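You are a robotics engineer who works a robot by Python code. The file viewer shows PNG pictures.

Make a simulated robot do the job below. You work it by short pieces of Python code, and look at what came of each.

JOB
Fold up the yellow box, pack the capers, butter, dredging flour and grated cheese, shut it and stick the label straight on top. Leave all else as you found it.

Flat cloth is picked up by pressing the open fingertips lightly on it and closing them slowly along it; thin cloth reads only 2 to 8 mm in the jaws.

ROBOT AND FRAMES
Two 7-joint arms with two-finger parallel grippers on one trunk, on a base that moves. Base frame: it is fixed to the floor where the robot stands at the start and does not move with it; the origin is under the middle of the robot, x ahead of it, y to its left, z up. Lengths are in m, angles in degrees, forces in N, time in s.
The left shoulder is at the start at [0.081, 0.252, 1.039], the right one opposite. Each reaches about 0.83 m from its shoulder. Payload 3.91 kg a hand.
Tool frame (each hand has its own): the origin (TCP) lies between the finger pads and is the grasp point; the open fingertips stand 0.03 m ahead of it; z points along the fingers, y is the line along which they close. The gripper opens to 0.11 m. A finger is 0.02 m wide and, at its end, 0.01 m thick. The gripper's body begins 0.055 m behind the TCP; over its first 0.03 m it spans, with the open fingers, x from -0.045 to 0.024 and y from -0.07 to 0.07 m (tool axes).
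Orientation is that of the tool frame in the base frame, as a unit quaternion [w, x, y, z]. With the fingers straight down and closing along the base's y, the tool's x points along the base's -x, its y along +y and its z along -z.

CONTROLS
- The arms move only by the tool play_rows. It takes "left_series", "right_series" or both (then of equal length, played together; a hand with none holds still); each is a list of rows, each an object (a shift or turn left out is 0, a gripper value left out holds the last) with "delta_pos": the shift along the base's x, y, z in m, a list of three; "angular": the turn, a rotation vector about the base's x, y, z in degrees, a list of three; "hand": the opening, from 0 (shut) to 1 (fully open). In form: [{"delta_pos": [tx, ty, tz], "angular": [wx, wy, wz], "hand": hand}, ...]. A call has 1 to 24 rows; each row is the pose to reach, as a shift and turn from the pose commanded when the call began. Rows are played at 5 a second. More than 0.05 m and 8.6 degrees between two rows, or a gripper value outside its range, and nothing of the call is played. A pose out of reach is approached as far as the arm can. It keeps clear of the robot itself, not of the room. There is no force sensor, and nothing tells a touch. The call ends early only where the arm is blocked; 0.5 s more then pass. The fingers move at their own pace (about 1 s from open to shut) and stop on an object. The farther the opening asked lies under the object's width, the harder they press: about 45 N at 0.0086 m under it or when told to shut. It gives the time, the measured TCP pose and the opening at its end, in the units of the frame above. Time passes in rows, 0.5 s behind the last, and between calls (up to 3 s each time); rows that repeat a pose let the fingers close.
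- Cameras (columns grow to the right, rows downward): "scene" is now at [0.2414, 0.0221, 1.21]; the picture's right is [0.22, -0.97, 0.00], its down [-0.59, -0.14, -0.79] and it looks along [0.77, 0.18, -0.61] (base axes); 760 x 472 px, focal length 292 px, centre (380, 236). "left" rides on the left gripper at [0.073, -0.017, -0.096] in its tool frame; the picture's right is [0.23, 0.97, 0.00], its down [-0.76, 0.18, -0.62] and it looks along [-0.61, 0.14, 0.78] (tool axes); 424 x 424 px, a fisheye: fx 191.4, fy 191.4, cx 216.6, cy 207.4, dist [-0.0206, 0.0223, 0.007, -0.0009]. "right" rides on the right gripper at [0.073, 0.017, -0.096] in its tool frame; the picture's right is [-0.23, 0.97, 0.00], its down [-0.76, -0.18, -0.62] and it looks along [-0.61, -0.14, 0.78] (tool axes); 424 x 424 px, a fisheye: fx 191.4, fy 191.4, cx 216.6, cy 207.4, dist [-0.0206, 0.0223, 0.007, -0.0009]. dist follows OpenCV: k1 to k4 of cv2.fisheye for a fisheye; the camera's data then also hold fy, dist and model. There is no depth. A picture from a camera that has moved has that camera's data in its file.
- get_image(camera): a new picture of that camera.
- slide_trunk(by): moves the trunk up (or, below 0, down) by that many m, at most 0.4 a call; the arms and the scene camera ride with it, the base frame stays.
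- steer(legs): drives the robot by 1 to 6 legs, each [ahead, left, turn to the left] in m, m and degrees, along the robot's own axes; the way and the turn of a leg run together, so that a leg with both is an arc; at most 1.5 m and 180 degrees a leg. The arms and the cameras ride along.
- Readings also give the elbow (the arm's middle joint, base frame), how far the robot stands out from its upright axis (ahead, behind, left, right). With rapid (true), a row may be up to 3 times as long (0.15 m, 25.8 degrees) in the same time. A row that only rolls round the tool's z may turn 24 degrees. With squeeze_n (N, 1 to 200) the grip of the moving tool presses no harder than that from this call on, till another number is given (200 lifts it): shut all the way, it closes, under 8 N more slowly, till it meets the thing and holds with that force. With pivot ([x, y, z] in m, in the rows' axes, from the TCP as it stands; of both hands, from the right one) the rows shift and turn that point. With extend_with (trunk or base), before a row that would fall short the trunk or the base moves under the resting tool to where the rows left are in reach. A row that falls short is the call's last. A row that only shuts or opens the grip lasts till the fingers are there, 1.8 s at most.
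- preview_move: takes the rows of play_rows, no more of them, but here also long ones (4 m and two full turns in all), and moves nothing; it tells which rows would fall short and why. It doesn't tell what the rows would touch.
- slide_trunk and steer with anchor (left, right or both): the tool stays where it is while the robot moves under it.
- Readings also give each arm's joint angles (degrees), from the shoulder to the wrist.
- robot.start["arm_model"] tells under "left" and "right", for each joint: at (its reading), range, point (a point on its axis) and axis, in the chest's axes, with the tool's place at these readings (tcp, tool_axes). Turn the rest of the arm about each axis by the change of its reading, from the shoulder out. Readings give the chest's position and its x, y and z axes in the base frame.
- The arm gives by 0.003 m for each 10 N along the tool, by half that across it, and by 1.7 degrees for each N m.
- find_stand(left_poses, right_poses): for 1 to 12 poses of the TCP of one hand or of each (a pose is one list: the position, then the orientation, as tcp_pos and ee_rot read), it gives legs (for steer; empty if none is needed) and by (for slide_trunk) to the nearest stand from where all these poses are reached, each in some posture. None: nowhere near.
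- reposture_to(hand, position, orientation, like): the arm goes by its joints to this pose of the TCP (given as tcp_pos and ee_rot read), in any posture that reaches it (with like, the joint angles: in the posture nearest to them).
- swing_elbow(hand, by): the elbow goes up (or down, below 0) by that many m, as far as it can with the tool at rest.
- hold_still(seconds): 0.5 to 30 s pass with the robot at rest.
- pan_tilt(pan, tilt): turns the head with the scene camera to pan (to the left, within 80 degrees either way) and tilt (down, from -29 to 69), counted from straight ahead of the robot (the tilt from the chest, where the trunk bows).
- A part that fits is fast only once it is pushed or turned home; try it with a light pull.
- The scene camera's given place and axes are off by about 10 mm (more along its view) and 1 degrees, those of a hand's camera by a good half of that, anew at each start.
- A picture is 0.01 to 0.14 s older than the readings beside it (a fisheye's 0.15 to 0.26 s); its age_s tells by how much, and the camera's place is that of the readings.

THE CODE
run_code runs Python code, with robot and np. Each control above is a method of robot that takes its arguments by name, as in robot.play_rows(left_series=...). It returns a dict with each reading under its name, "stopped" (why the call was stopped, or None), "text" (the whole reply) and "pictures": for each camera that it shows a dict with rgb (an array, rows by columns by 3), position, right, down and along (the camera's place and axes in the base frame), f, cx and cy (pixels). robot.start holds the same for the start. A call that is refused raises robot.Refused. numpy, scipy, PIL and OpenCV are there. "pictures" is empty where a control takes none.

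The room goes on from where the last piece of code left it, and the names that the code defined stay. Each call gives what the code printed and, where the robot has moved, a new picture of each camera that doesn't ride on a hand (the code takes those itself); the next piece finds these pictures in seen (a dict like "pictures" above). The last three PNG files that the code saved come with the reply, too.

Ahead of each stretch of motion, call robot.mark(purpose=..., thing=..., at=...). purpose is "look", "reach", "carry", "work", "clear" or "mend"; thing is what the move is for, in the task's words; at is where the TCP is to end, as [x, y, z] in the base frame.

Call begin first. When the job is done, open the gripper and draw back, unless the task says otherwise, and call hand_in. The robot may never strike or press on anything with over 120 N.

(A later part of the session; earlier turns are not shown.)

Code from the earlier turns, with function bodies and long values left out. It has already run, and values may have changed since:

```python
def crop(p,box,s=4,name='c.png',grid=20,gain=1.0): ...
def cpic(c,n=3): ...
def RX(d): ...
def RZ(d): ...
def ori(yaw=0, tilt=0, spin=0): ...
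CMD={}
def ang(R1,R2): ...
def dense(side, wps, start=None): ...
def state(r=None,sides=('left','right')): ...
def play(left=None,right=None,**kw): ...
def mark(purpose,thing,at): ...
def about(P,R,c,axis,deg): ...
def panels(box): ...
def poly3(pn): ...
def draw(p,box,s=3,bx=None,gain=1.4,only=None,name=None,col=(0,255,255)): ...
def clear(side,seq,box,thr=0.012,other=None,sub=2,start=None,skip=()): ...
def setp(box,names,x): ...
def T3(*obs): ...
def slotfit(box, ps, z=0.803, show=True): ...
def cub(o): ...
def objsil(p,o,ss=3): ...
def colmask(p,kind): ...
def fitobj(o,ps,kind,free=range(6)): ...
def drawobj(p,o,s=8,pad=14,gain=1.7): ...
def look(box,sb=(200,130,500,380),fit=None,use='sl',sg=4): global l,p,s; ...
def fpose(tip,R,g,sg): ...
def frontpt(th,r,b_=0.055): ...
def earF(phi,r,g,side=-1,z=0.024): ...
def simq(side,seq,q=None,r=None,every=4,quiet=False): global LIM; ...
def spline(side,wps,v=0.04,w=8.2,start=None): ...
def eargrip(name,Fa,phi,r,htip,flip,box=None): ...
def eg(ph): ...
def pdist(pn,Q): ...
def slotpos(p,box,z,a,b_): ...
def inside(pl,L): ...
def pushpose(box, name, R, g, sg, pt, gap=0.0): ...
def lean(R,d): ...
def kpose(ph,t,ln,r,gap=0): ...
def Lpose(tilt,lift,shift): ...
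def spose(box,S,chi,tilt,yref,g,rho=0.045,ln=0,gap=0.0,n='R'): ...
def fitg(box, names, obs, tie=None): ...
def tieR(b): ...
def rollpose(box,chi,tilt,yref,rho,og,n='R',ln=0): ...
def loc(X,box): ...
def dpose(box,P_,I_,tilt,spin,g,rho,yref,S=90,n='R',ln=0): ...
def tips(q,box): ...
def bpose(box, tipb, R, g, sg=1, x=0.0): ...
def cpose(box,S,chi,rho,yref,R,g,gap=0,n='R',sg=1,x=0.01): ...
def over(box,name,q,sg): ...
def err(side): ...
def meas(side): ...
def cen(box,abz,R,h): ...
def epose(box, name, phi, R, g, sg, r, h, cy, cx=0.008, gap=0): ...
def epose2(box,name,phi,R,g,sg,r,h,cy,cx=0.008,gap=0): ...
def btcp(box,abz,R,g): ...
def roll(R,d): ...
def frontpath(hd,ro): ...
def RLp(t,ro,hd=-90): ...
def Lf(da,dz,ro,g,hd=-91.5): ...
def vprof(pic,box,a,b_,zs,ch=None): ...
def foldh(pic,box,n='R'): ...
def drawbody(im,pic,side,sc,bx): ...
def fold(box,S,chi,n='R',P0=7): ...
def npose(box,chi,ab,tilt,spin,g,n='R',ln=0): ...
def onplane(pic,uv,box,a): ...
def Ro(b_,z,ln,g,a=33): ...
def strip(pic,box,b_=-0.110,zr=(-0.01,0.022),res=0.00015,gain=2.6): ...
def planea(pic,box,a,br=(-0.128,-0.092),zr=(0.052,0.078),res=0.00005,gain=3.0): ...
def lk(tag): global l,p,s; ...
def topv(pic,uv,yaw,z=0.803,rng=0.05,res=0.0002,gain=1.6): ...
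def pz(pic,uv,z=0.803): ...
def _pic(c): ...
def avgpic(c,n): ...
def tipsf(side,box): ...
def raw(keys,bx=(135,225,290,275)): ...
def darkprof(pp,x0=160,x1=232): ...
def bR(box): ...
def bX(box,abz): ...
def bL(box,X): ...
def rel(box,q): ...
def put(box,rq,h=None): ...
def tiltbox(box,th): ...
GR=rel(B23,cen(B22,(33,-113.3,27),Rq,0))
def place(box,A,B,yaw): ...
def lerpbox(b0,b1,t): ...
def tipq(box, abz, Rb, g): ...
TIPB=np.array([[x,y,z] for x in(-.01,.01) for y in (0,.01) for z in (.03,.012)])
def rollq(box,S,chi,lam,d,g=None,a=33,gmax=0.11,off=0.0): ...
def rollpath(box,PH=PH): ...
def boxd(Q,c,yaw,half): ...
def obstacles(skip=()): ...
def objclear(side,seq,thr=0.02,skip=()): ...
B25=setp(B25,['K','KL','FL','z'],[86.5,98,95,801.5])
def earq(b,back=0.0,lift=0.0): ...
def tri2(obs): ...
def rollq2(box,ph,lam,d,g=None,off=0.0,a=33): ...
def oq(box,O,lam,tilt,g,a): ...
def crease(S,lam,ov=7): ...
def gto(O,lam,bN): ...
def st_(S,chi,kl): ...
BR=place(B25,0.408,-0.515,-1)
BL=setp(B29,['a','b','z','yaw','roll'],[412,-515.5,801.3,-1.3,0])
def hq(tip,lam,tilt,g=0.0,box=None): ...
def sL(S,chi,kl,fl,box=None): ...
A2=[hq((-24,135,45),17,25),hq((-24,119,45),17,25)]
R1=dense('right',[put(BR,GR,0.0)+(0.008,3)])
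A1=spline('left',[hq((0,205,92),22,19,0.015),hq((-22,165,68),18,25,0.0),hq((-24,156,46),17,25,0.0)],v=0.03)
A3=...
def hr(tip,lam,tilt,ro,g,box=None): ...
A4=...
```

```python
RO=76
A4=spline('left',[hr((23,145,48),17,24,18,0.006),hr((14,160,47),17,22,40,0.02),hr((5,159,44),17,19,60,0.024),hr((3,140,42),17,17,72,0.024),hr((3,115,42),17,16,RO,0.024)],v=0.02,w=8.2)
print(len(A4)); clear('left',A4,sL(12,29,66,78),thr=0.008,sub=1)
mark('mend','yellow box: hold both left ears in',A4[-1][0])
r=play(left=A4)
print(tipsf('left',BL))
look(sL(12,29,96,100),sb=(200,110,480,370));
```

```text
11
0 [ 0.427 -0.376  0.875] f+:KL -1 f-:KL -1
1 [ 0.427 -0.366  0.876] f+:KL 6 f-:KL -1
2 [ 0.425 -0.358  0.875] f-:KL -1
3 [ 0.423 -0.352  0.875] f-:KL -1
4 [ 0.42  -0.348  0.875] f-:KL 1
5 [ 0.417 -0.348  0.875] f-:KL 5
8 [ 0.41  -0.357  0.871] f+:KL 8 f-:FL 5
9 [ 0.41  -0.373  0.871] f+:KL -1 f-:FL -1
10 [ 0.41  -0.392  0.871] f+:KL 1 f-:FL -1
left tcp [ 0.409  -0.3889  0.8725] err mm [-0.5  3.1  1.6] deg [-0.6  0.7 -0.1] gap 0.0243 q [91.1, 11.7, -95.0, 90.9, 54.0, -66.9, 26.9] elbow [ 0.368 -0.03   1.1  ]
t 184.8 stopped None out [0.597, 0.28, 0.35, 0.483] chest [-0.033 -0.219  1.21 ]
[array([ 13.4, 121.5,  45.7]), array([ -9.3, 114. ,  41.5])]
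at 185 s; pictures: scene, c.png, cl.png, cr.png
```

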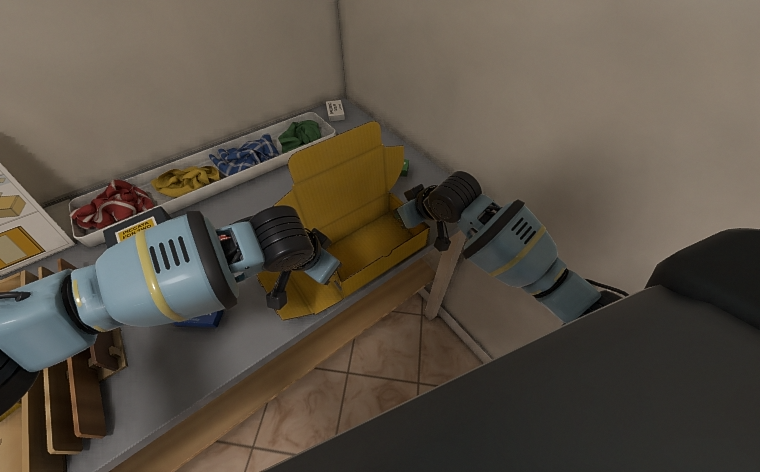

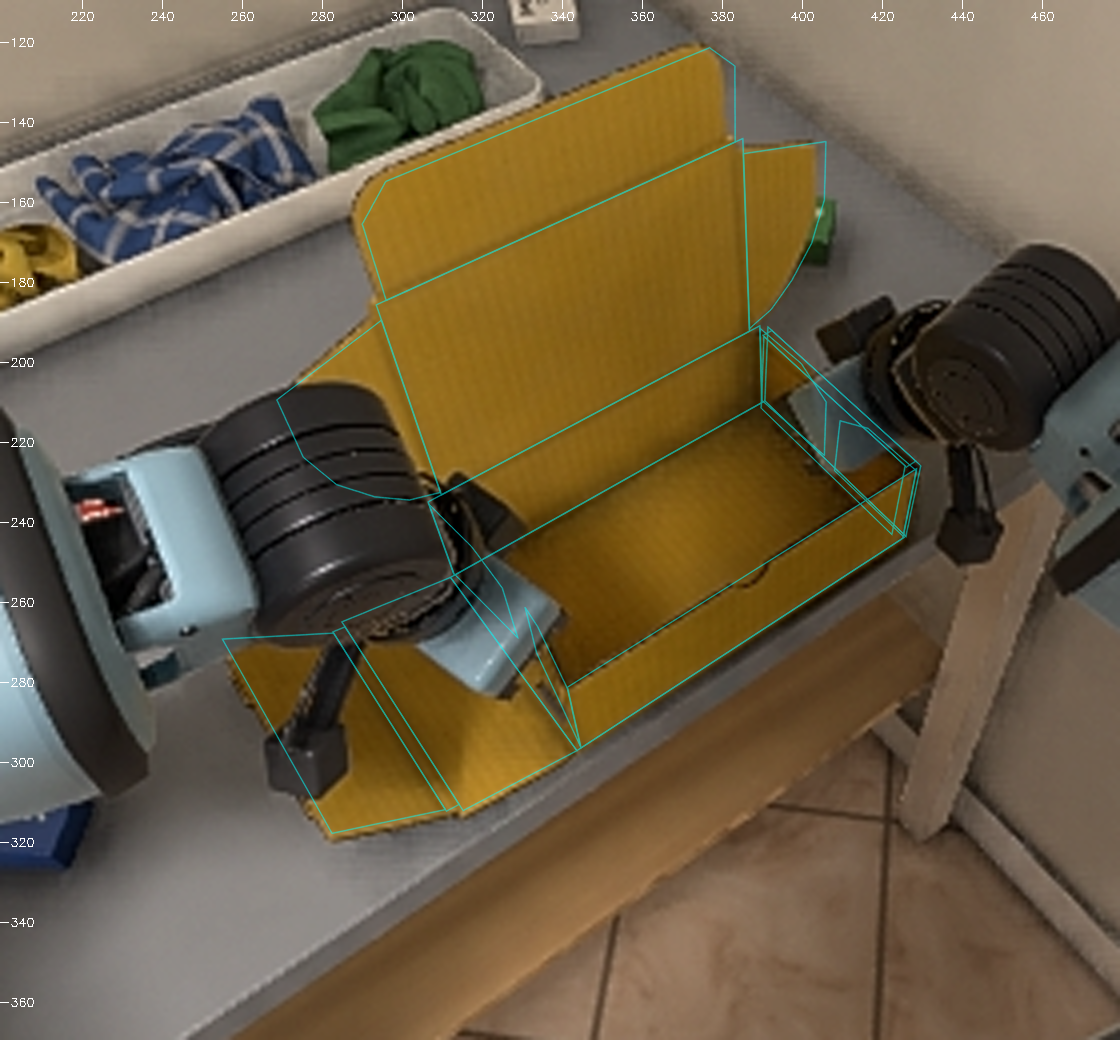

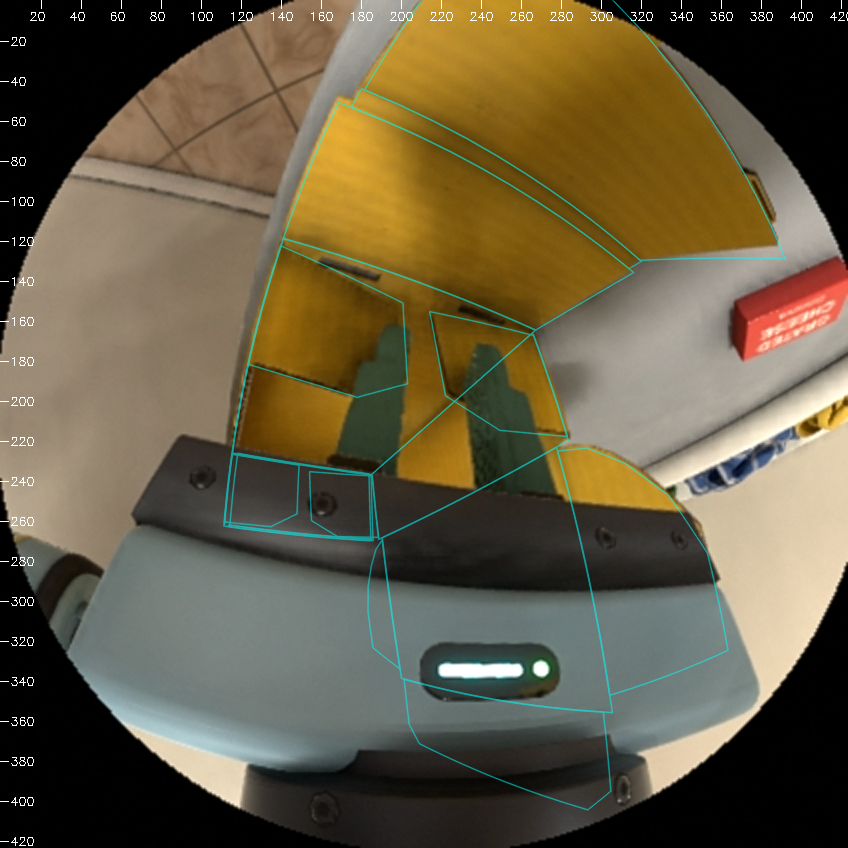

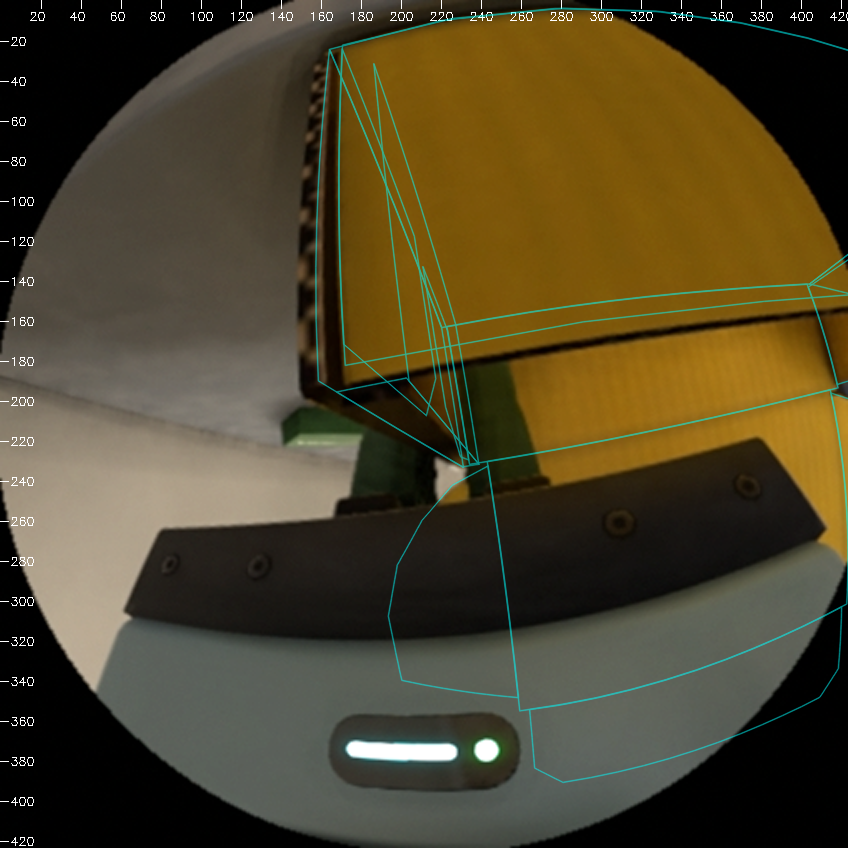

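```python
ths=[4,11,19,27,35,43,50,56]
tbR=[tiltbox(BR,t) for t in ths]; tbL=[setp(tiltbox(sL(11,29,95,100),t),['SL'],[max(t,11)]) for t in ths]
Ls=[hr((3,115+0.04*t,42),17+0.45*t,16,RO,0.024,box=b) for t,b in zip(ths[:6],tbL[:6])]
tail=spline('left',[hr((3,172,58),38,17,68,0.024),hr((8,222,88),39,20,45,0.015),hr((20,272,76),41,23,18,0.004),hr((28,280,40),42,25,0,0.002)],v=0.03,start=Ls[-1])
Ls+=tail; Rs=[put(b,GR,0.0) for b in tbR]; bs=tbL+[tbL[-1]]*(len(Ls)-len(tbL)); print(len(Ls))
for q in Ls: print(tips(q,BL),end=' ')
print(); clear('left',Ls,bs,thr=0.014); objclear('left',Ls)
for i in (5,6,7,8): clear('left',[Ls[i]],[bs[i]],thr=0.06,other=Rs[min(i,7)],start=Ls[i],skip=tuple(panels(B25)))
simq('left',Ls,every=3); simq('right',Rs,every=4)
```

```text
16
[array([ 14., 122.,  44.]), array([ -8., 114.,  40.])] [array([ 14., 128.,  43.]), array([ -8., 120.,  39.])] [array([ 14., 134.,  41.]), array([ -8., 126.,  38.])] [array([ 14., 140.,  38.]), array([ -8., 132.,  36.])] [array([ 14., 145.,  35.]), array([ -8., 137.,  33.])] [array([ 14., 150.,  30.]), array([ -8., 142.,  29.])] [array([ 14., 171.,  53.]), array([ -8., 161.,  53.])] [array([ 13., 191.,  67.]), array([ -6., 179.,  69.])] [array([ 13., 208.,  79.]), array([ -2., 196.,  82.])] [array([ 13., 224.,  86.]), array([  2., 213.,  90.])] [array([ 14., 239.,  85.]), array([  6., 230.,  89.])] [array([ 16., 255.,  83.]), array([ 11., 249.,  86.])] [array([ 18., 268.,  79.]), array([ 16., 264.,  81.])] [array([ 22., 275.,  73.]), array([ 21., 272.,  75.])] [array([ 25., 279.,  59.]), array([ 24., 277.,  60.])] [array([ 28., 281.,  39.]), array([ 28., 279.,  41.])] 
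0 [ 0.41  -0.388  0.871] f+:KL -1 f-:FL -1 f-:KL 13
1 [ 0.41  -0.381  0.869] f+:KL -1 f-:FL -1 f-:KL 13
2 [ 0.41  -0.373  0.867] f+:KL -1 f-:FL -1 f-:KL 13
3 [ 0.41  -0.366  0.864] f+:KL -1 f-:FL -1 f-:KL 13
4 [ 0.41  -0.359  0.859] f+:KL -1 f-:FL -1 f-:KL 13
5 [ 0.41  -0.352  0.854] f+:KL -1 f-:FL -1 f-:KL 12
6 [ 0.41  -0.332  0.877] f+:KL 1 f-:FL -1
0 [ 0.41  -0.352  0.854] cam:table 58 conn:hand 54 f+:table 25 f-:table 23
0 [ 0.41  -0.332  0.877] body:hand 59 conn:hand 39 f+:table 48 f-:table 47
0 [ 0.411 -0.313  0.892] body:hand 37 conn:hand 33
0 [ 0.413 -0.296  0.904] body:hand 48 conn:hand 51
2 [ 0.41  -0.373  0.867] [ 88.  18. -94.  97.  48. -60.  30.] elbow [0.37 0.01 1.09] wrist [ 0.36 -0.29  1.03] 
5 [ 0.41  -0.352  0.854] [ 82.  26. -93. 102.  39. -48.  33.] elbow [0.35 0.06 1.06] wrist [ 0.36 -0.24  1.  ] 
8 [ 0.413 -0.296  0.904] [ 79.  38. -84. 115.  39. -53.  51.] elbow [0.34 0.13 1.07] wrist [ 0.35 -0.18  1.04] 
11 [ 0.421 -0.246  0.907] [ 71.  46. -76. 120.  37. -51.  70.] elbow [0.31 0.18 1.05] wrist [ 0.35 -0.13  1.04] 
14 [ 0.431 -0.22   0.881] [ 61.  49. -69. 119.  33. -47.  89.] elbow [0.28 0.2  1.03] wrist [ 0.36 -0.1   1.01] 
15 [ 0.434 -0.218  0.862] [ 57.  47. -67. 116.  30. -45.  96.] elbow [0.27 0.19 1.02] wrist [ 0.36 -0.1   0.99] 
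3 [ 0.421 -0.58   0.949] [ 49.  27. -35. 113.   4. -91.  12.] elbow [ 0.05 -0.64  0.95] wrist [ 0.3  -0.51  1.08] 
7 [ 0.422 -0.485  1.018] [  49.    3.  -41.  111.  -40. -102.  -15.] elbow [ 0.1  -0.51  0.93] wrist [ 0.3  -0.36  1.1 ] 
elbow most right -0.651
at 185 s; pictures: none, as the robot has not moved
```

```python
mark('work','yellow box: fold the left side up against the table',Rs[-1][0])
r=play(left=Ls,right=Rs)
print(tipsf('left',BL))
BT=setp(tbL[-1],['KL','FL'],[85,88])
look(BT,sb=(200,110,480,370));
```

```text
left tcp [ 0.4319 -0.2146  0.8611] err mm [-2.1  3.2 -0.4] deg [-1.   0.1  0.4] gap 0.0001 q [55.0, 47.6, -65.4, 116.2, 29.8, -43.9, 95.3] elbow [0.262 0.196 1.011]
right tcp [ 0.4202 -0.4828  1.0172] err mm [-2.1  2.  -0.8] deg [-0.2 -0.1 -0.2] gap 0.0087 q [62.6, 14.5, -58.1, 111.3, -22.4, -112.8, 3.3] elbow [ 0.132 -0.588  0.976]
t 188.5 stopped None out [0.561, 0.28, 0.553, 0.378] chest [-0.033 -0.219  1.211]
[array([ 25.9, 282.9,  39.9]), array([ 25.9, 282.8,  39.9])]
at 188 s; pictures: scene, c.png, cl.png, cr.png
```

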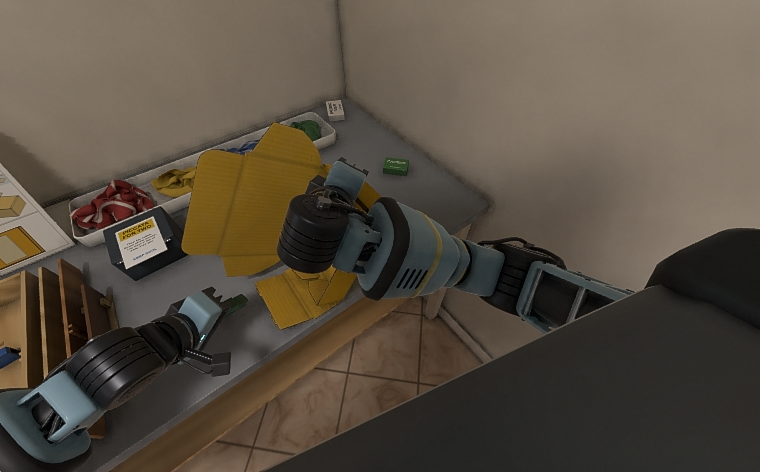

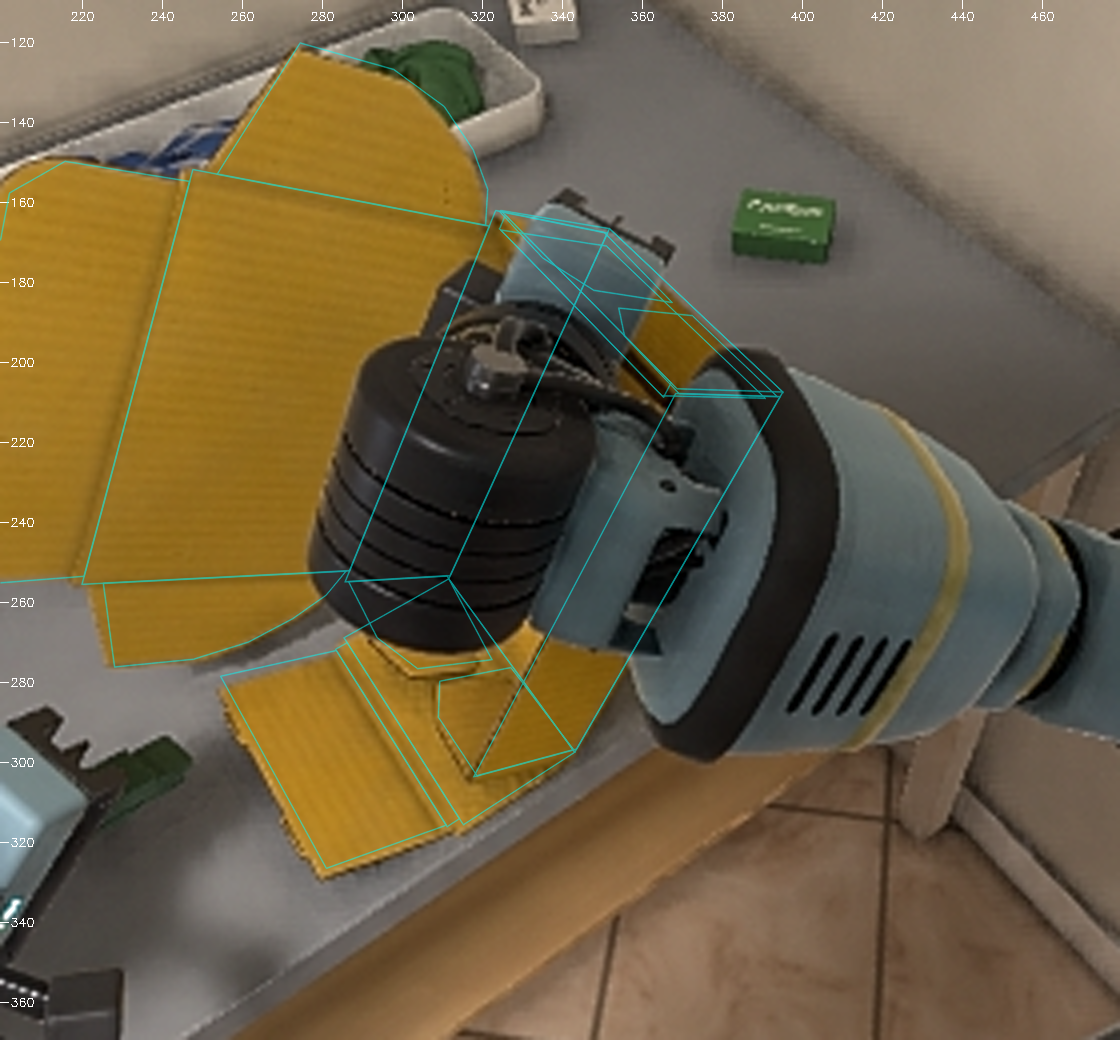

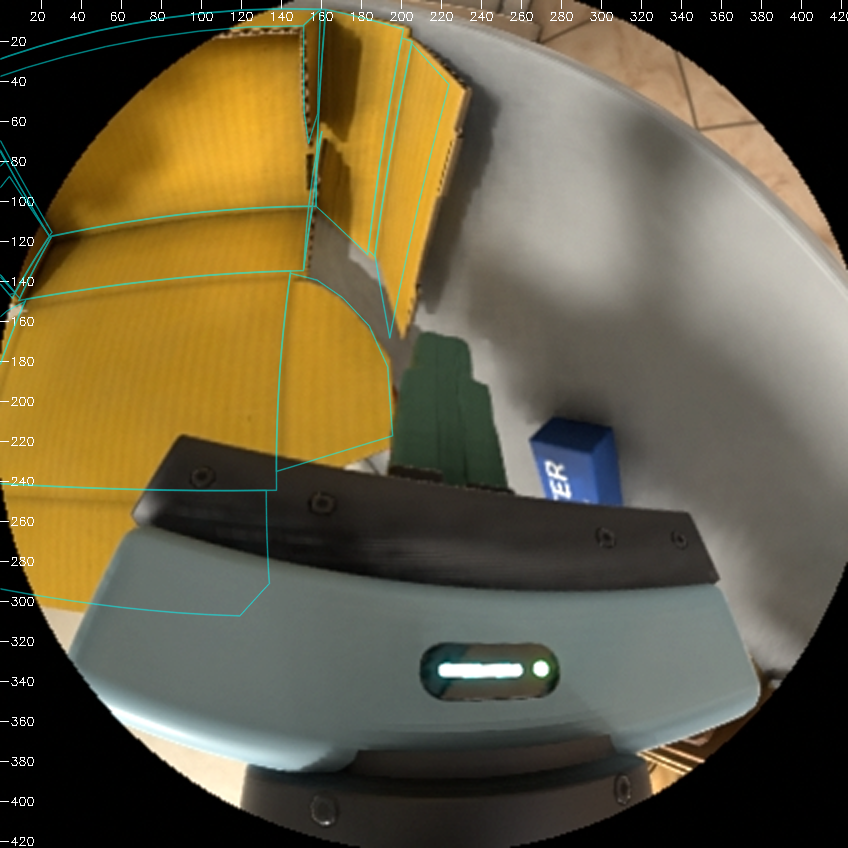

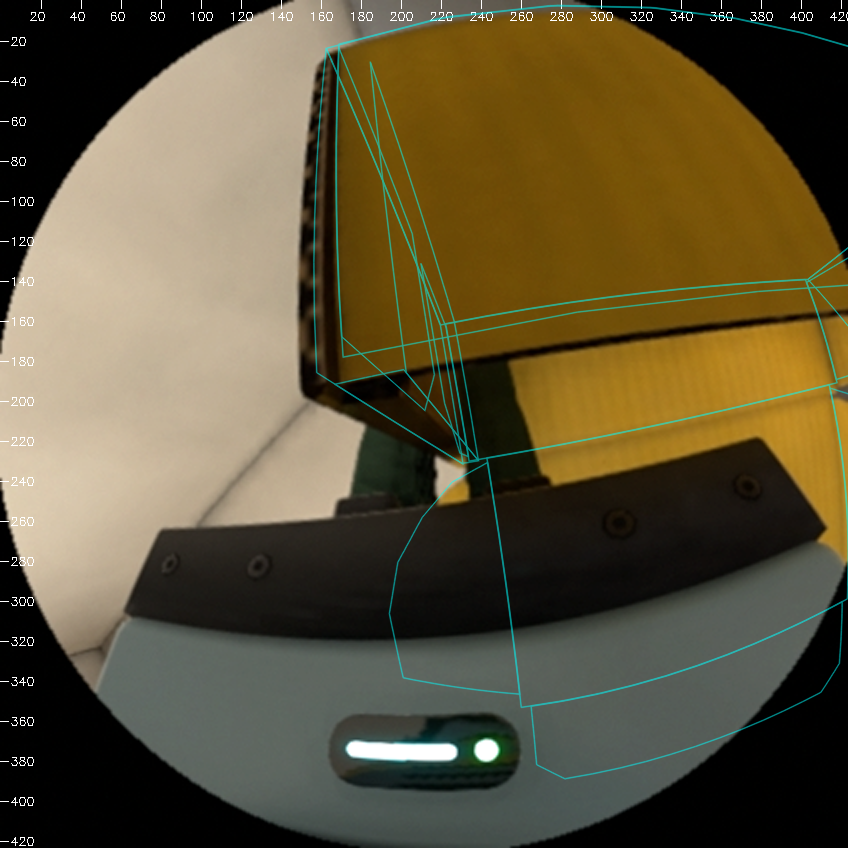

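```python
l=cpic('left',6); s=cpic('scene',8)
crop(s,(235,250,355,340),s=9,name='c.png',gain=1.6,grid=10)
crop(l,(140,0,260,185),s=6,name='cl.png',gain=1.2,grid=10)
```

```text
at 188 s; pictures: c.png, cl.png
```

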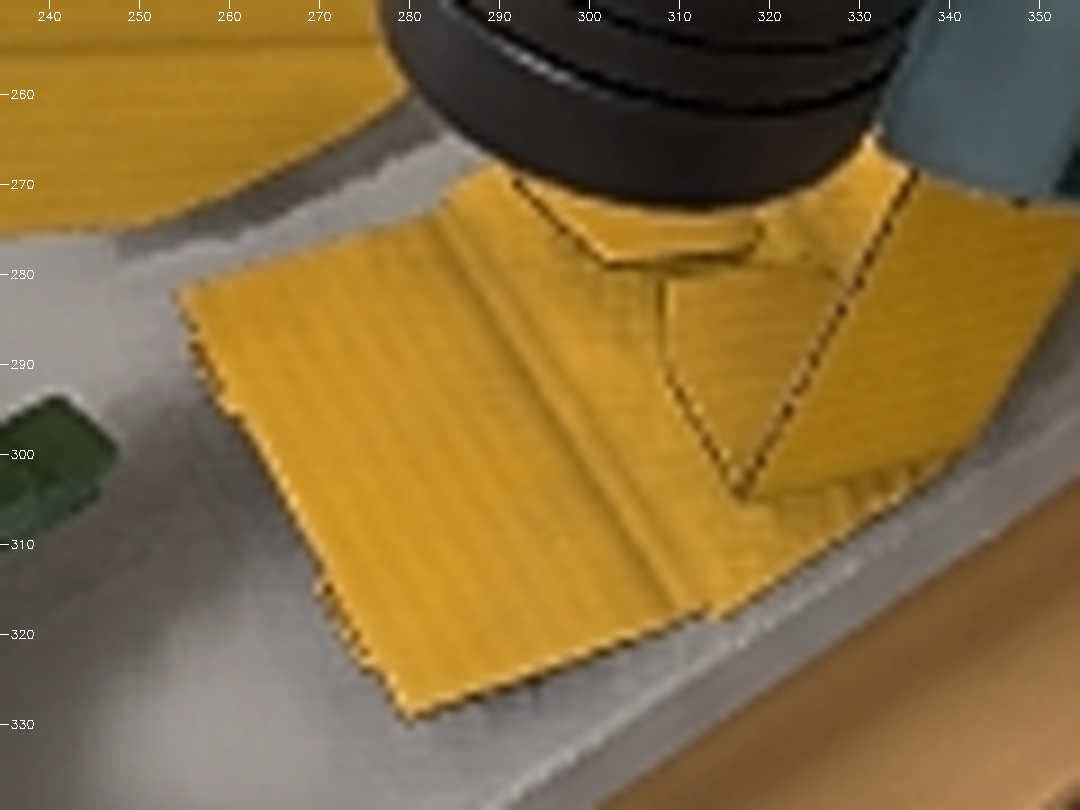

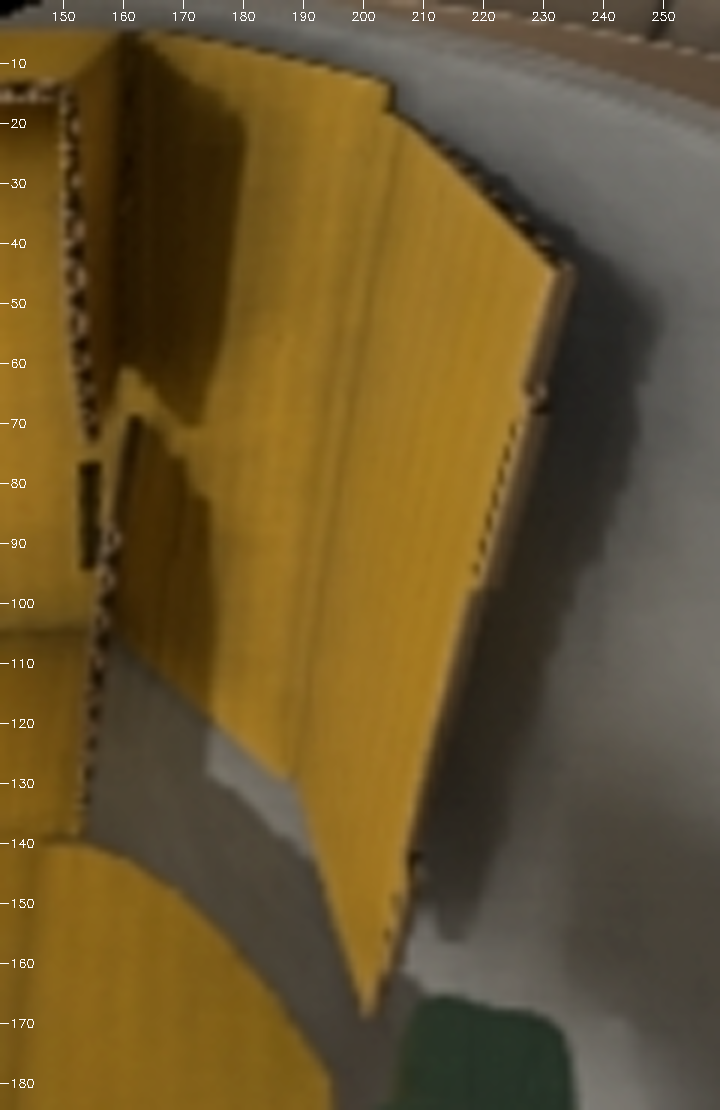

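```python
for nm,ul,us in (('far front',(233.7,44),(280,329.3)),('far back',(201,169),(254.3,282)),('P front',(204.3,13),(314.3,318.3)),('F top',(150.5,15),(317.2,304.5))):
    X,res=tri2([(l,ul),(s,us)]); print(nm,np.round(bL(BL,X),1),res)
def lq(box,th,sig,chi,lam,tilt,d,g=None,a=30,off=0.0,P_=None,gmax=0.11):
    b=tiltbox(box,th); b=fold(b,th+sig,chi,'L'); pn=panels(b); M=pn['IL'][0]; R=bR(box)@RX(-lam)@ori(0,tilt,0)
    n=-M[:3,2]; t=M[:3,0]; ea=bR(box)[:,0]
    pts=(TIPB*[1,-1,1]-[0,0,.03])@R.T; c_=np.array([0,-.005,0])@R.T
    X=M[:3,3]+t*(d*1e-3-c_@t)+n*(0.0013-(pts@n).min()); X=X+ea*(a*1e-3-(X-box['c'])@ea)
    if g is None:
        Ms=pn['SL'][0]; ns=-Ms[:3,2]; po=(TIPB-[0,0,.03])@R.T
        g=min(gmax,(0.0013-((X-Ms[:3,3])@ns+(po@ns).min()))/(R[:,1]@ns))
    q=(X+R[:,1]*g/2-R[:,2]*0.03,R,g/0.11); o=over(b,'IL',q,-1)
    return (q[0]+n*(max(o-0.0002,0)+off),q[1],q[2]),b
```

```text
far front [-63.6 249.5  25.7] [array([ 0.9, -1. ]), array([-0.1, -0.4])]
far back [ 60.1 250.4  25.7] [array([ 0.1, -1.3]), array([-0.7, -0.2])]
P front [-70.5 186.6  -1.1] [array([ 0.8, -0.9]), array([-0.2, -0.5])]
F top [-67.  170.8  38.1] [array([ 1. , -1.7]), array([-0.4, -0.7])]
at 188 s; pictures: none, as the robot has not moved
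```

```python
def shiftb(box,db): 
    b=setp(box,[],[]); b['c']=box['c']+bR(box)[:,1]*db*1e-3; return b
BLs=setp(shiftb(BL,4.5),['KL','FL'],[85,88])
I1=[hq((30,277,24),41,25,0.0),hq((30,268,12),40,25,0.0),hq((30,254.5,10.5),40,25,0.0),hq((30,248,14),40,25,0.0)]
q5_,b5_=lq(BLs,56,0,38,41,25,55,0.0); q6_,b6_=lq(BLs,56,3,48,43,25,55,0.0)
Ls=I1+[q5_,q6_]
for q in Ls: print(tips(q,BL)[0],end=' ')
b0_=fold(tiltbox(BLs,56),56,25,'L',P0=0); b0_=setp(b0_,['PL','IL'],[0,24.5])
print(np.round([bL(BL,x) for x in poly3(panels(b0_)['IL'])],1).tolist())
clear('left',Ls,[b0_]*4+[b5_,b6_],thr=0.014,sub=1); objclear('left',Ls)
```

```text
[ 30. 277.  24.] [ 30. 268.  12.] [ 30. 254.  10.] [ 30. 248.  14.] [ 30. 247.  22.] [ 30. 237.  39.] [[63.0, 194.1, -0.6], [63.0, 252.3, 26.0], [-63.0, 252.3, 26.0], [-63.0, 194.1, -0.6]]
0 [ 0.436 -0.221  0.846] f-:IL 13
1 [ 0.436 -0.23   0.834] f+:table 4 f-:IL 9 f-:table 10
2 [ 0.435 -0.244  0.833] f+:IL 10 f+:table 2 f-:IL 0 f-:table 9
3 [ 0.435 -0.25   0.836] f+:IL 3 f+:table 6 f-:IL -1 f-:table 12
4 [ 0.435 -0.251  0.844] f+:IL 12 f-:IL 2
5 [ 0.435 -0.26   0.86 ] f+:IL 10 f-:IL -0
at 188 s; pictures: none, as the robot has not moved
```

```python
mark('work','yellow box: raise the left side wall',Ls[-1][0])
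r=play(left=Ls); state(sides=('right',))
print(tipsf('left',BL))
look(b6_,sb=(200,110,480,370));
```

```text
left tcp [ 0.4358 -0.2589  0.8614] err mm [0.7 1.2 1.2] deg [-1.  -0.2  0.4] gap 0.0001 q [56.1, 40.4, -65.9, 112.7, 26.9, -46.6, 96.7] elbow [0.273 0.16  0.995]
t 190.1 stopped None out [0.561, 0.28, 0.52, 0.379] chest [-0.033 -0.219  1.211]
right tcp [ 0.4203 -0.4831  1.0169] err mm [-2.   1.7 -1.1] deg [-0.3 -0.2 -0.1] gap 0.0087 q [62.5, 14.6, -58.3, 111.2, -22.6, -112.6, 3.4] elbow [ 0.132 -0.586  0.978]
t 190.1 stopped None out [0.561, 0.28, 0.52, 0.379] chest [-0.033 -0.219  1.211]
[array([ 30.9, 238.3,  40.6]), array([ 30.9, 238.2,  40.6])]
at 190 s; pictures: scene, c.png, cl.png, cr.png
```

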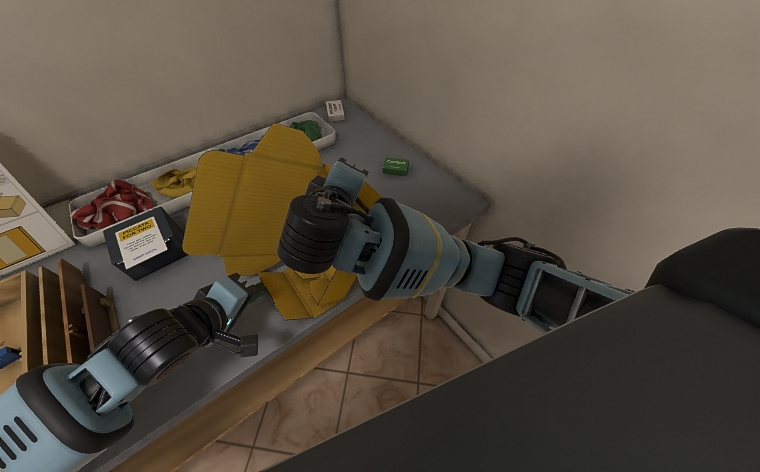

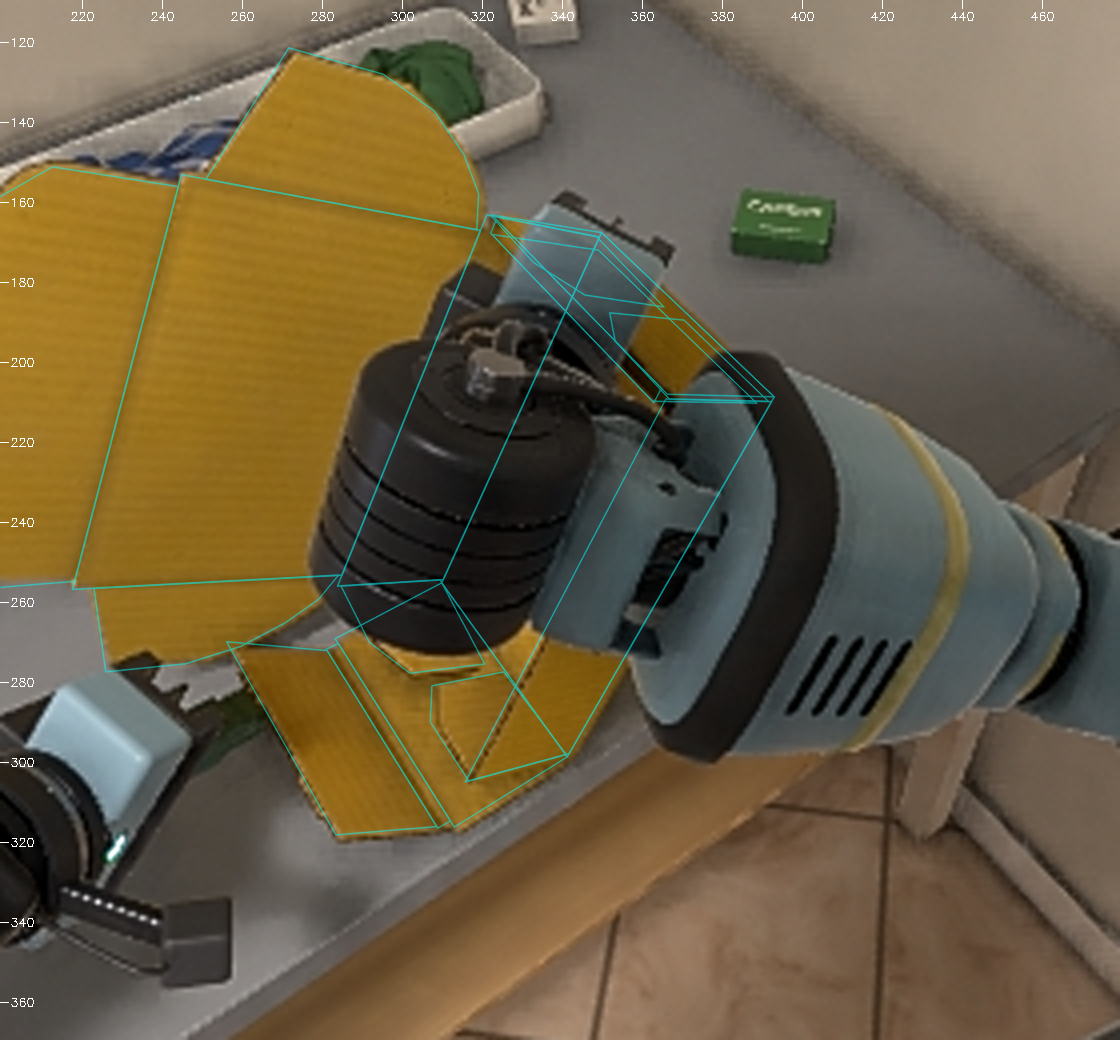

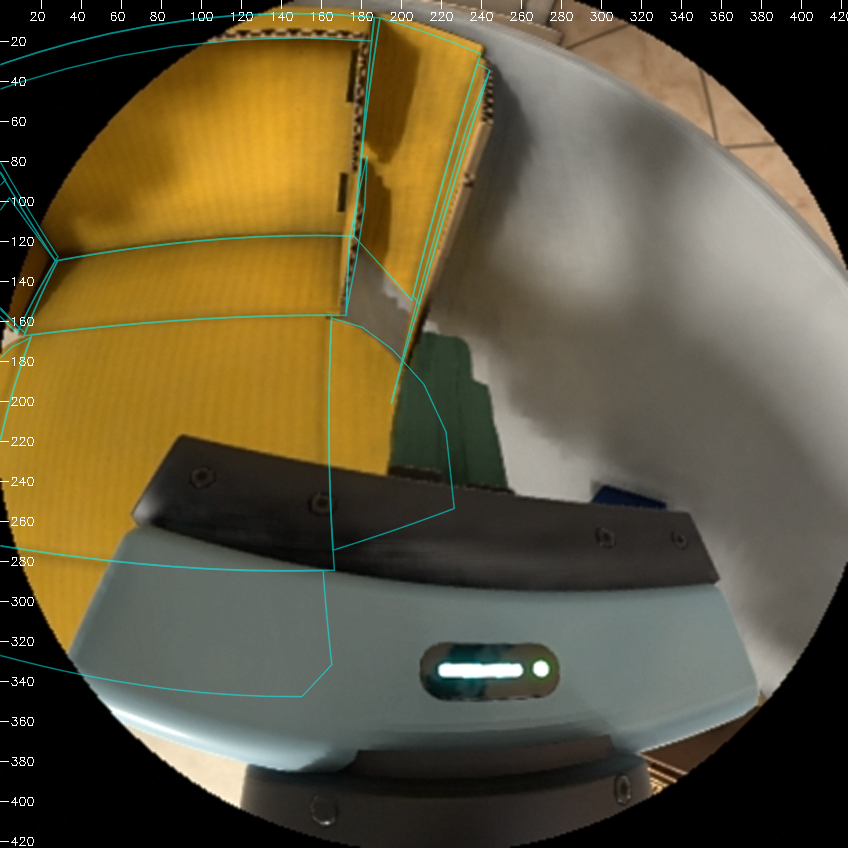

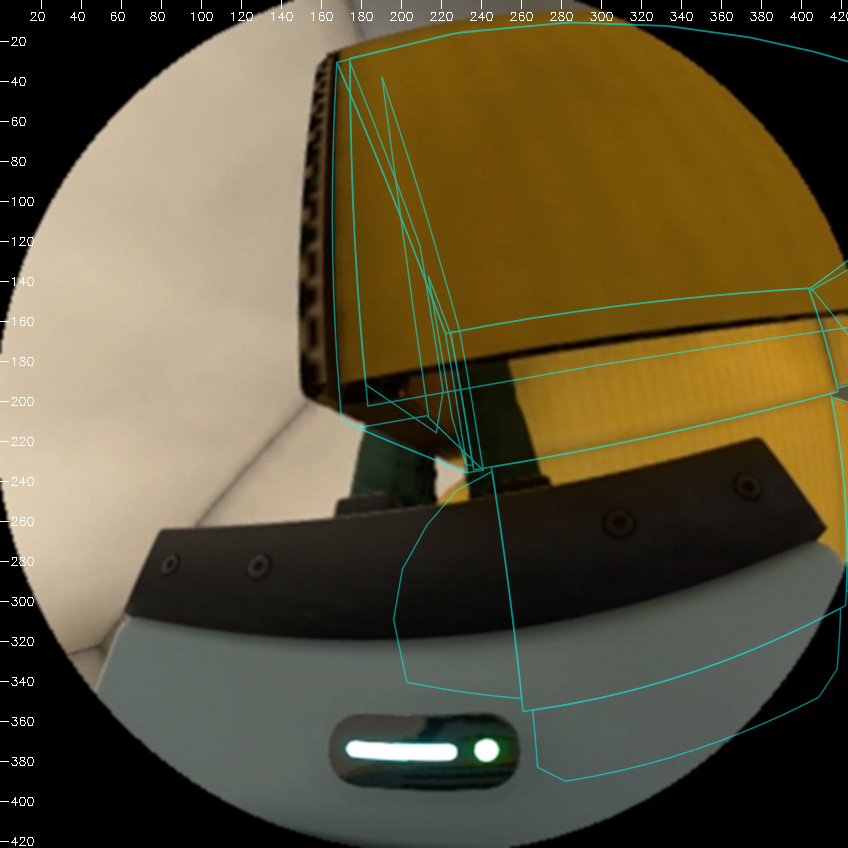

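```python
plan=[(51,8,50,45,26,0),(43,17,51,48,28,0),(35,26,52,52,30,0),(27,35,53,55,32,0.004),(19,44,54,58,34,0.008),(11,53,55,60,36,0.012),(4,61,56,62,38,0.016),(0,67,57,63,40,0.02)]
Ls=[];bs=[];Rs=[]; ea=bR(BR)[:,0]
for i,(th,sg_,chi,lam,tl,g) in enumerate(plan):
    q,b=lq(setp(shiftb(BL,1.5+3*th/56),['KL','FL'],[86,88]),th,sg_,chi,lam,tl,54-2*i/7,g,a=31); Ls.append(q); bs.append(b)
    tb_=tiltbox(BR,th); q=put(tb_,GR,0.0); P_,R_=about(q[0],q[1],bX(tb_,(0,-115,0)),ea,-1.6*min(1,(i+1)/3)); Rs.append((P_,R_,0.0))
for q in Ls: print(tips(q,BL),end=' ')
print(); clear('left',Ls,bs,thr=0.012,sub=1); objclear('left',Ls)
for i in range(8): clear('left',[Ls[i]],[bs[i]],thr=0.05,other=Rs[i],start=Ls[i],skip=tuple(panels(B25)))
print([round(ang(a[1],b[1]),1) for a,b in zip([CMD['right']]+Rs,Rs)])
mark('work','yellow box: set it down with the left side wall raised',Ls[-1][0])
r=play(left=Ls,right=Rs)
print(tipsf('left',BL))
look(bs[-1],sb=(200,110,480,370));
```

```text
[array([ 31., 231.,  49.]), array([ 31., 231.,  49.])] [array([ 31., 221.,  65.]), array([ 31., 221.,  65.])] [array([ 31., 207.,  79.]), array([ 31., 207.,  79.])] [array([ 31., 194.,  88.]), array([ 31., 192.,  91.])] [array([ 31., 178.,  94.]), array([ 31., 174., 100.])] [array([ 31., 161.,  96.]), array([ 31., 155., 107.])] [array([ 31., 145.,  96.]), array([ 31., 137., 110.])] [array([ 31., 134.,  93.]), array([ 31., 125., 111.])] 
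0 [ 0.436 -0.266  0.869] f+:IL 10 f-:IL -0
1 [ 0.434 -0.276  0.884] f+:IL 9 f-:IL -0
2 [ 0.433 -0.288  0.896] f+:IL 7 f-:IL -0
3 [ 0.432 -0.302  0.905] f+:IL 8 f-:IL -0
4 [ 0.431 -0.319  0.911] f+:IL 7 f-:IL -0
5 [ 0.429 -0.337  0.915] f+:IL 4 f-:IL -0
6 [ 0.428 -0.354  0.915] f+:IL 0 f-:IL -0
7 [ 0.427 -0.366  0.914] f+:IL -1 f-:IL -0
0 [ 0.436 -0.266  0.869] body:table 47 f+:table 40 f-:table 47
[np.float64(4.5), np.float64(7.5), np.float64(7.5), np.float64(8.0), np.float64(8.0), np.float64(8.0), np.float64(7.0), np.float64(4.0)]
left tcp [ 0.4276 -0.3651  0.9152] err mm [0.5 0.8 1.6] deg [-1.  -0.6  0.4] gap 0.0193 q [43.4, 18.6, -55.0, 108.9, -7.9, -45.2, 112.5] elbow [0.219 0.056 0.919]
right tcp [ 0.4192 -0.6253  0.8527] err mm [-0.6  1.1  1.3] deg [ 0.3 -0.3  0.3] gap 0.0088 q [38.5, 30.4, -22.4, 99.9, 27.8, -66.0, 10.6] elbow [-0.003 -0.652  0.936]
t 192.2 stopped None out [0.596, 0.28, 0.406, 0.487] chest [-0.033 -0.219  1.211]
[array([ 31.8, 134.5,  95.4]), array([ 31.6, 126. , 112.7])]
at 192 s; pictures: scene, c.png, cl.png, cr.png
```

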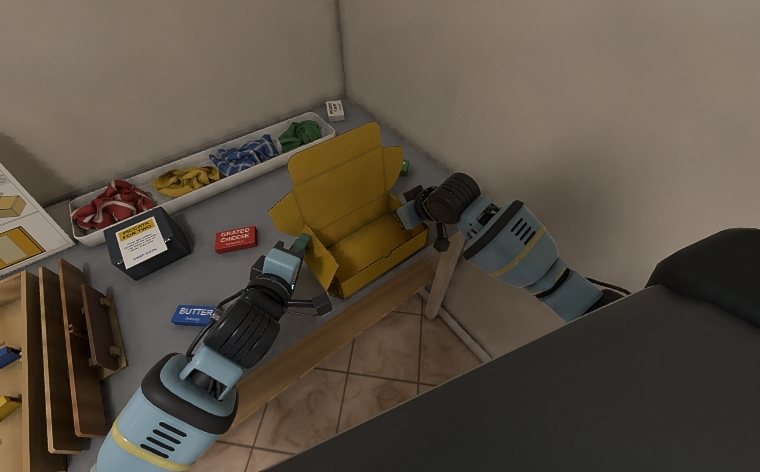

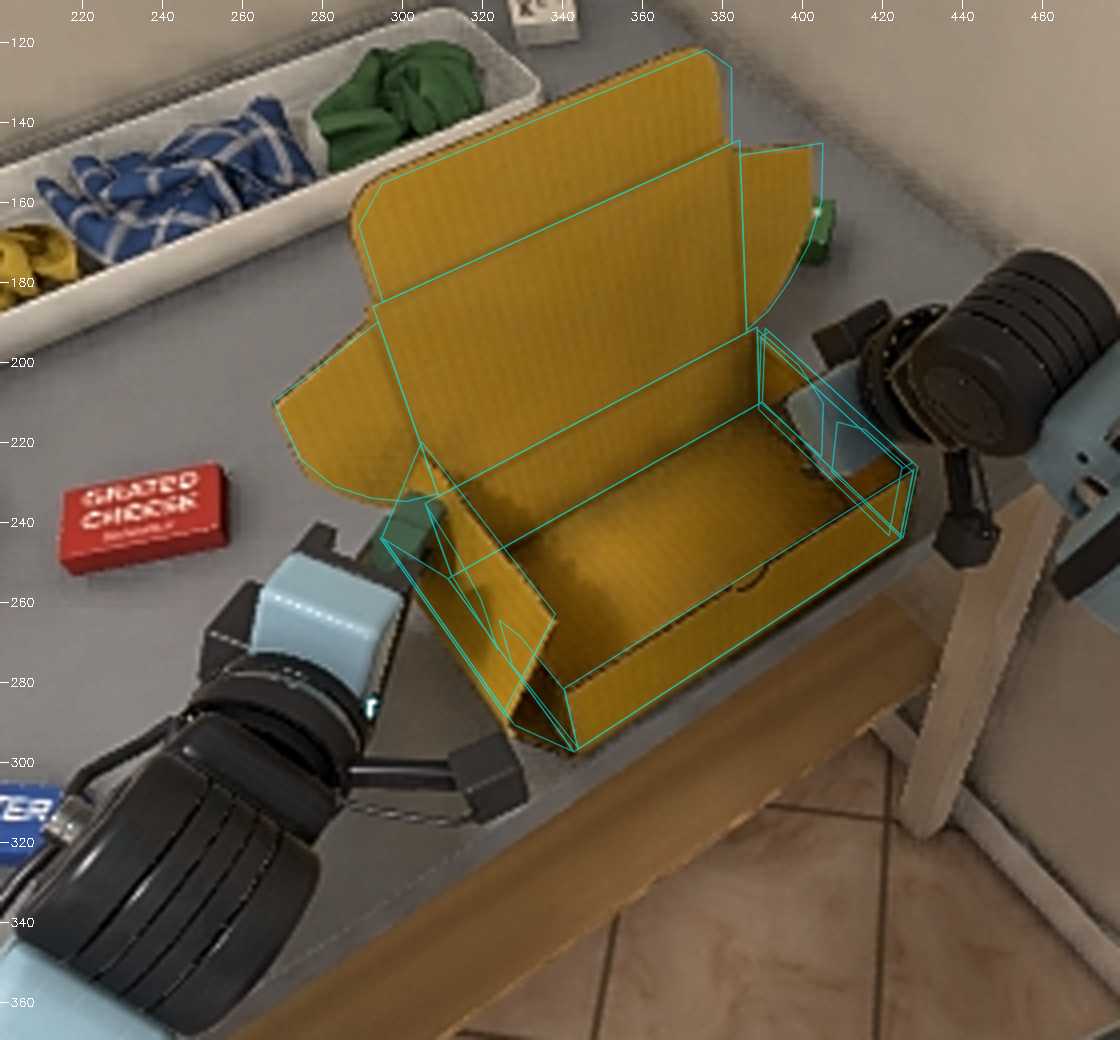

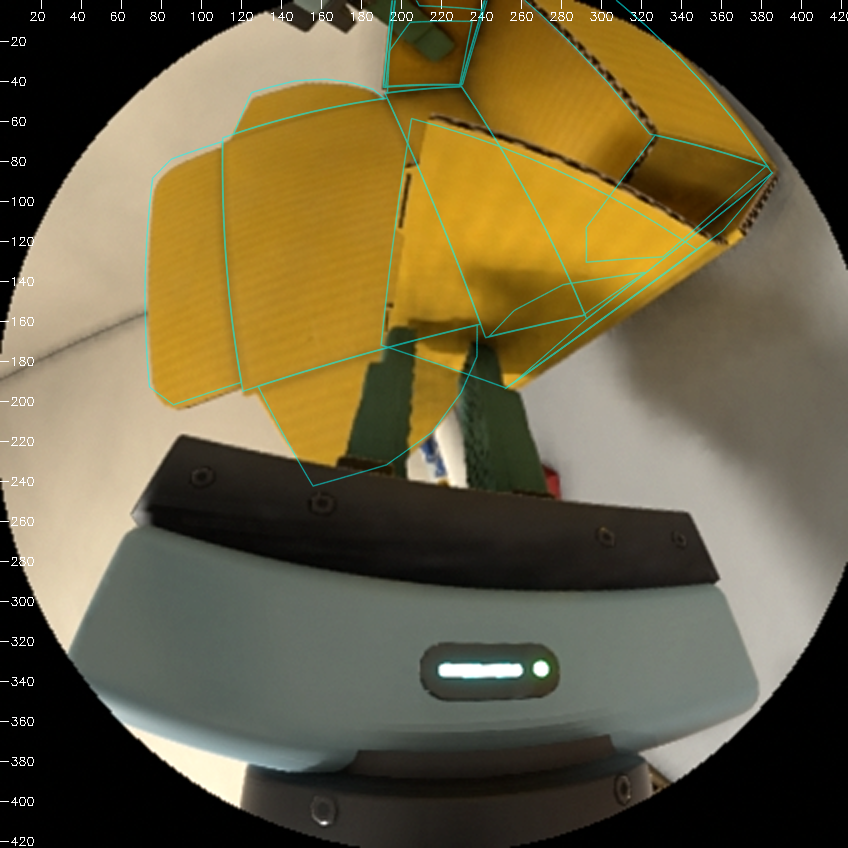

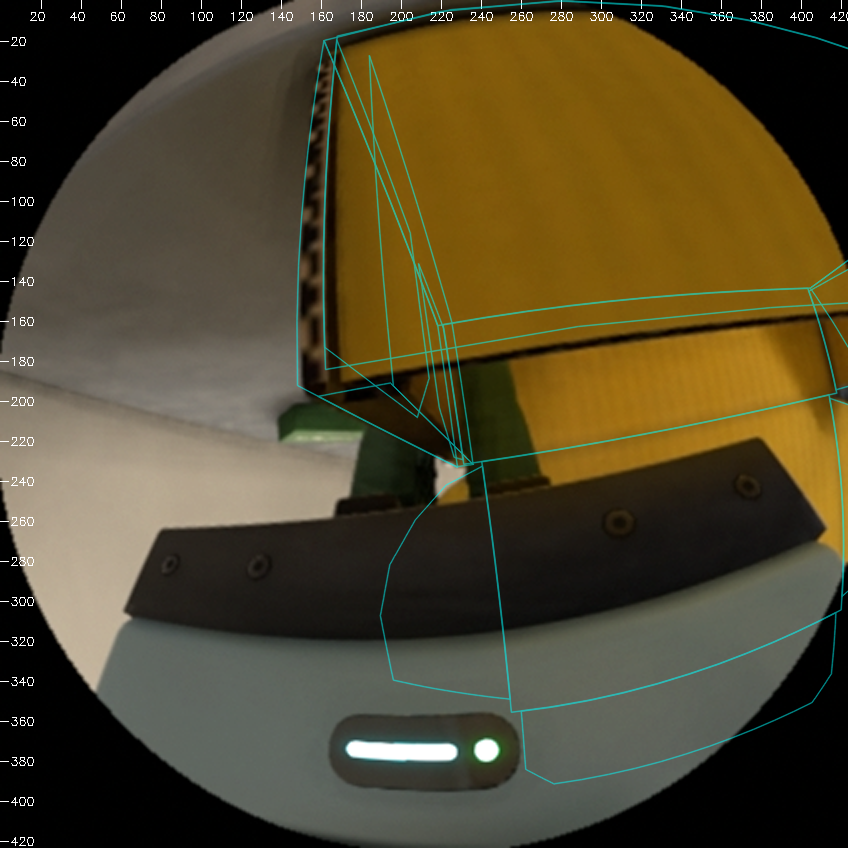

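```python
l=cpic('left',6); s=cpic('scene',8)
crop(l,(170,40,400,210),s=5,name='cl.png',gain=1.2,grid=10)
obs=[(l,'IL',(0.064,0.063,0),(214,58)),(l,'IL',(0,0.063,0),(363,120)),(l,'SL',(0.066,0.068,0),(370,117)),(l,'SL',(0,0.068,0),(386,87)),(l,'F',(0.065,-0.113,0),(328,68)),(s,'IL',(0.064,0.063,0),(337.7,264.5)),(s,'F',(0.065,-0.113,0),(340,282)),(s,'SL',(0,0.068,0),(343,298)),(s,'IL',(0.064,-0.063,0),(305,222))]
B30=fitg(bs[-1],['a','b','z','SL','IL'],obs)
print(np.round([bL(BL,x) for x in poly3(panels(B30)['IL'])],1).tolist())
draw(l,B30,s=5,bx=(170,40,400,210),name='cr.png',gain=1.2);
```

```text
{'a': 410.8, 'b': -513.3, 'z': 799.1, 'SL': 65.9, 'IL': 52.6} res [ 0.3  0.1 -8.2  6.6 -2.5  0.   2.4 -1.   1.3 -1.8  0.3  0.3  0.6  0.7  0.   0.4 -0.4 -0.4]
[[61.7, 146.9, 64.7], [61.7, 110.9, 117.6], [-64.3, 110.9, 117.6], [-64.3, 146.9, 64.7]]
at 192 s; pictures: cl.png, cr.png
```

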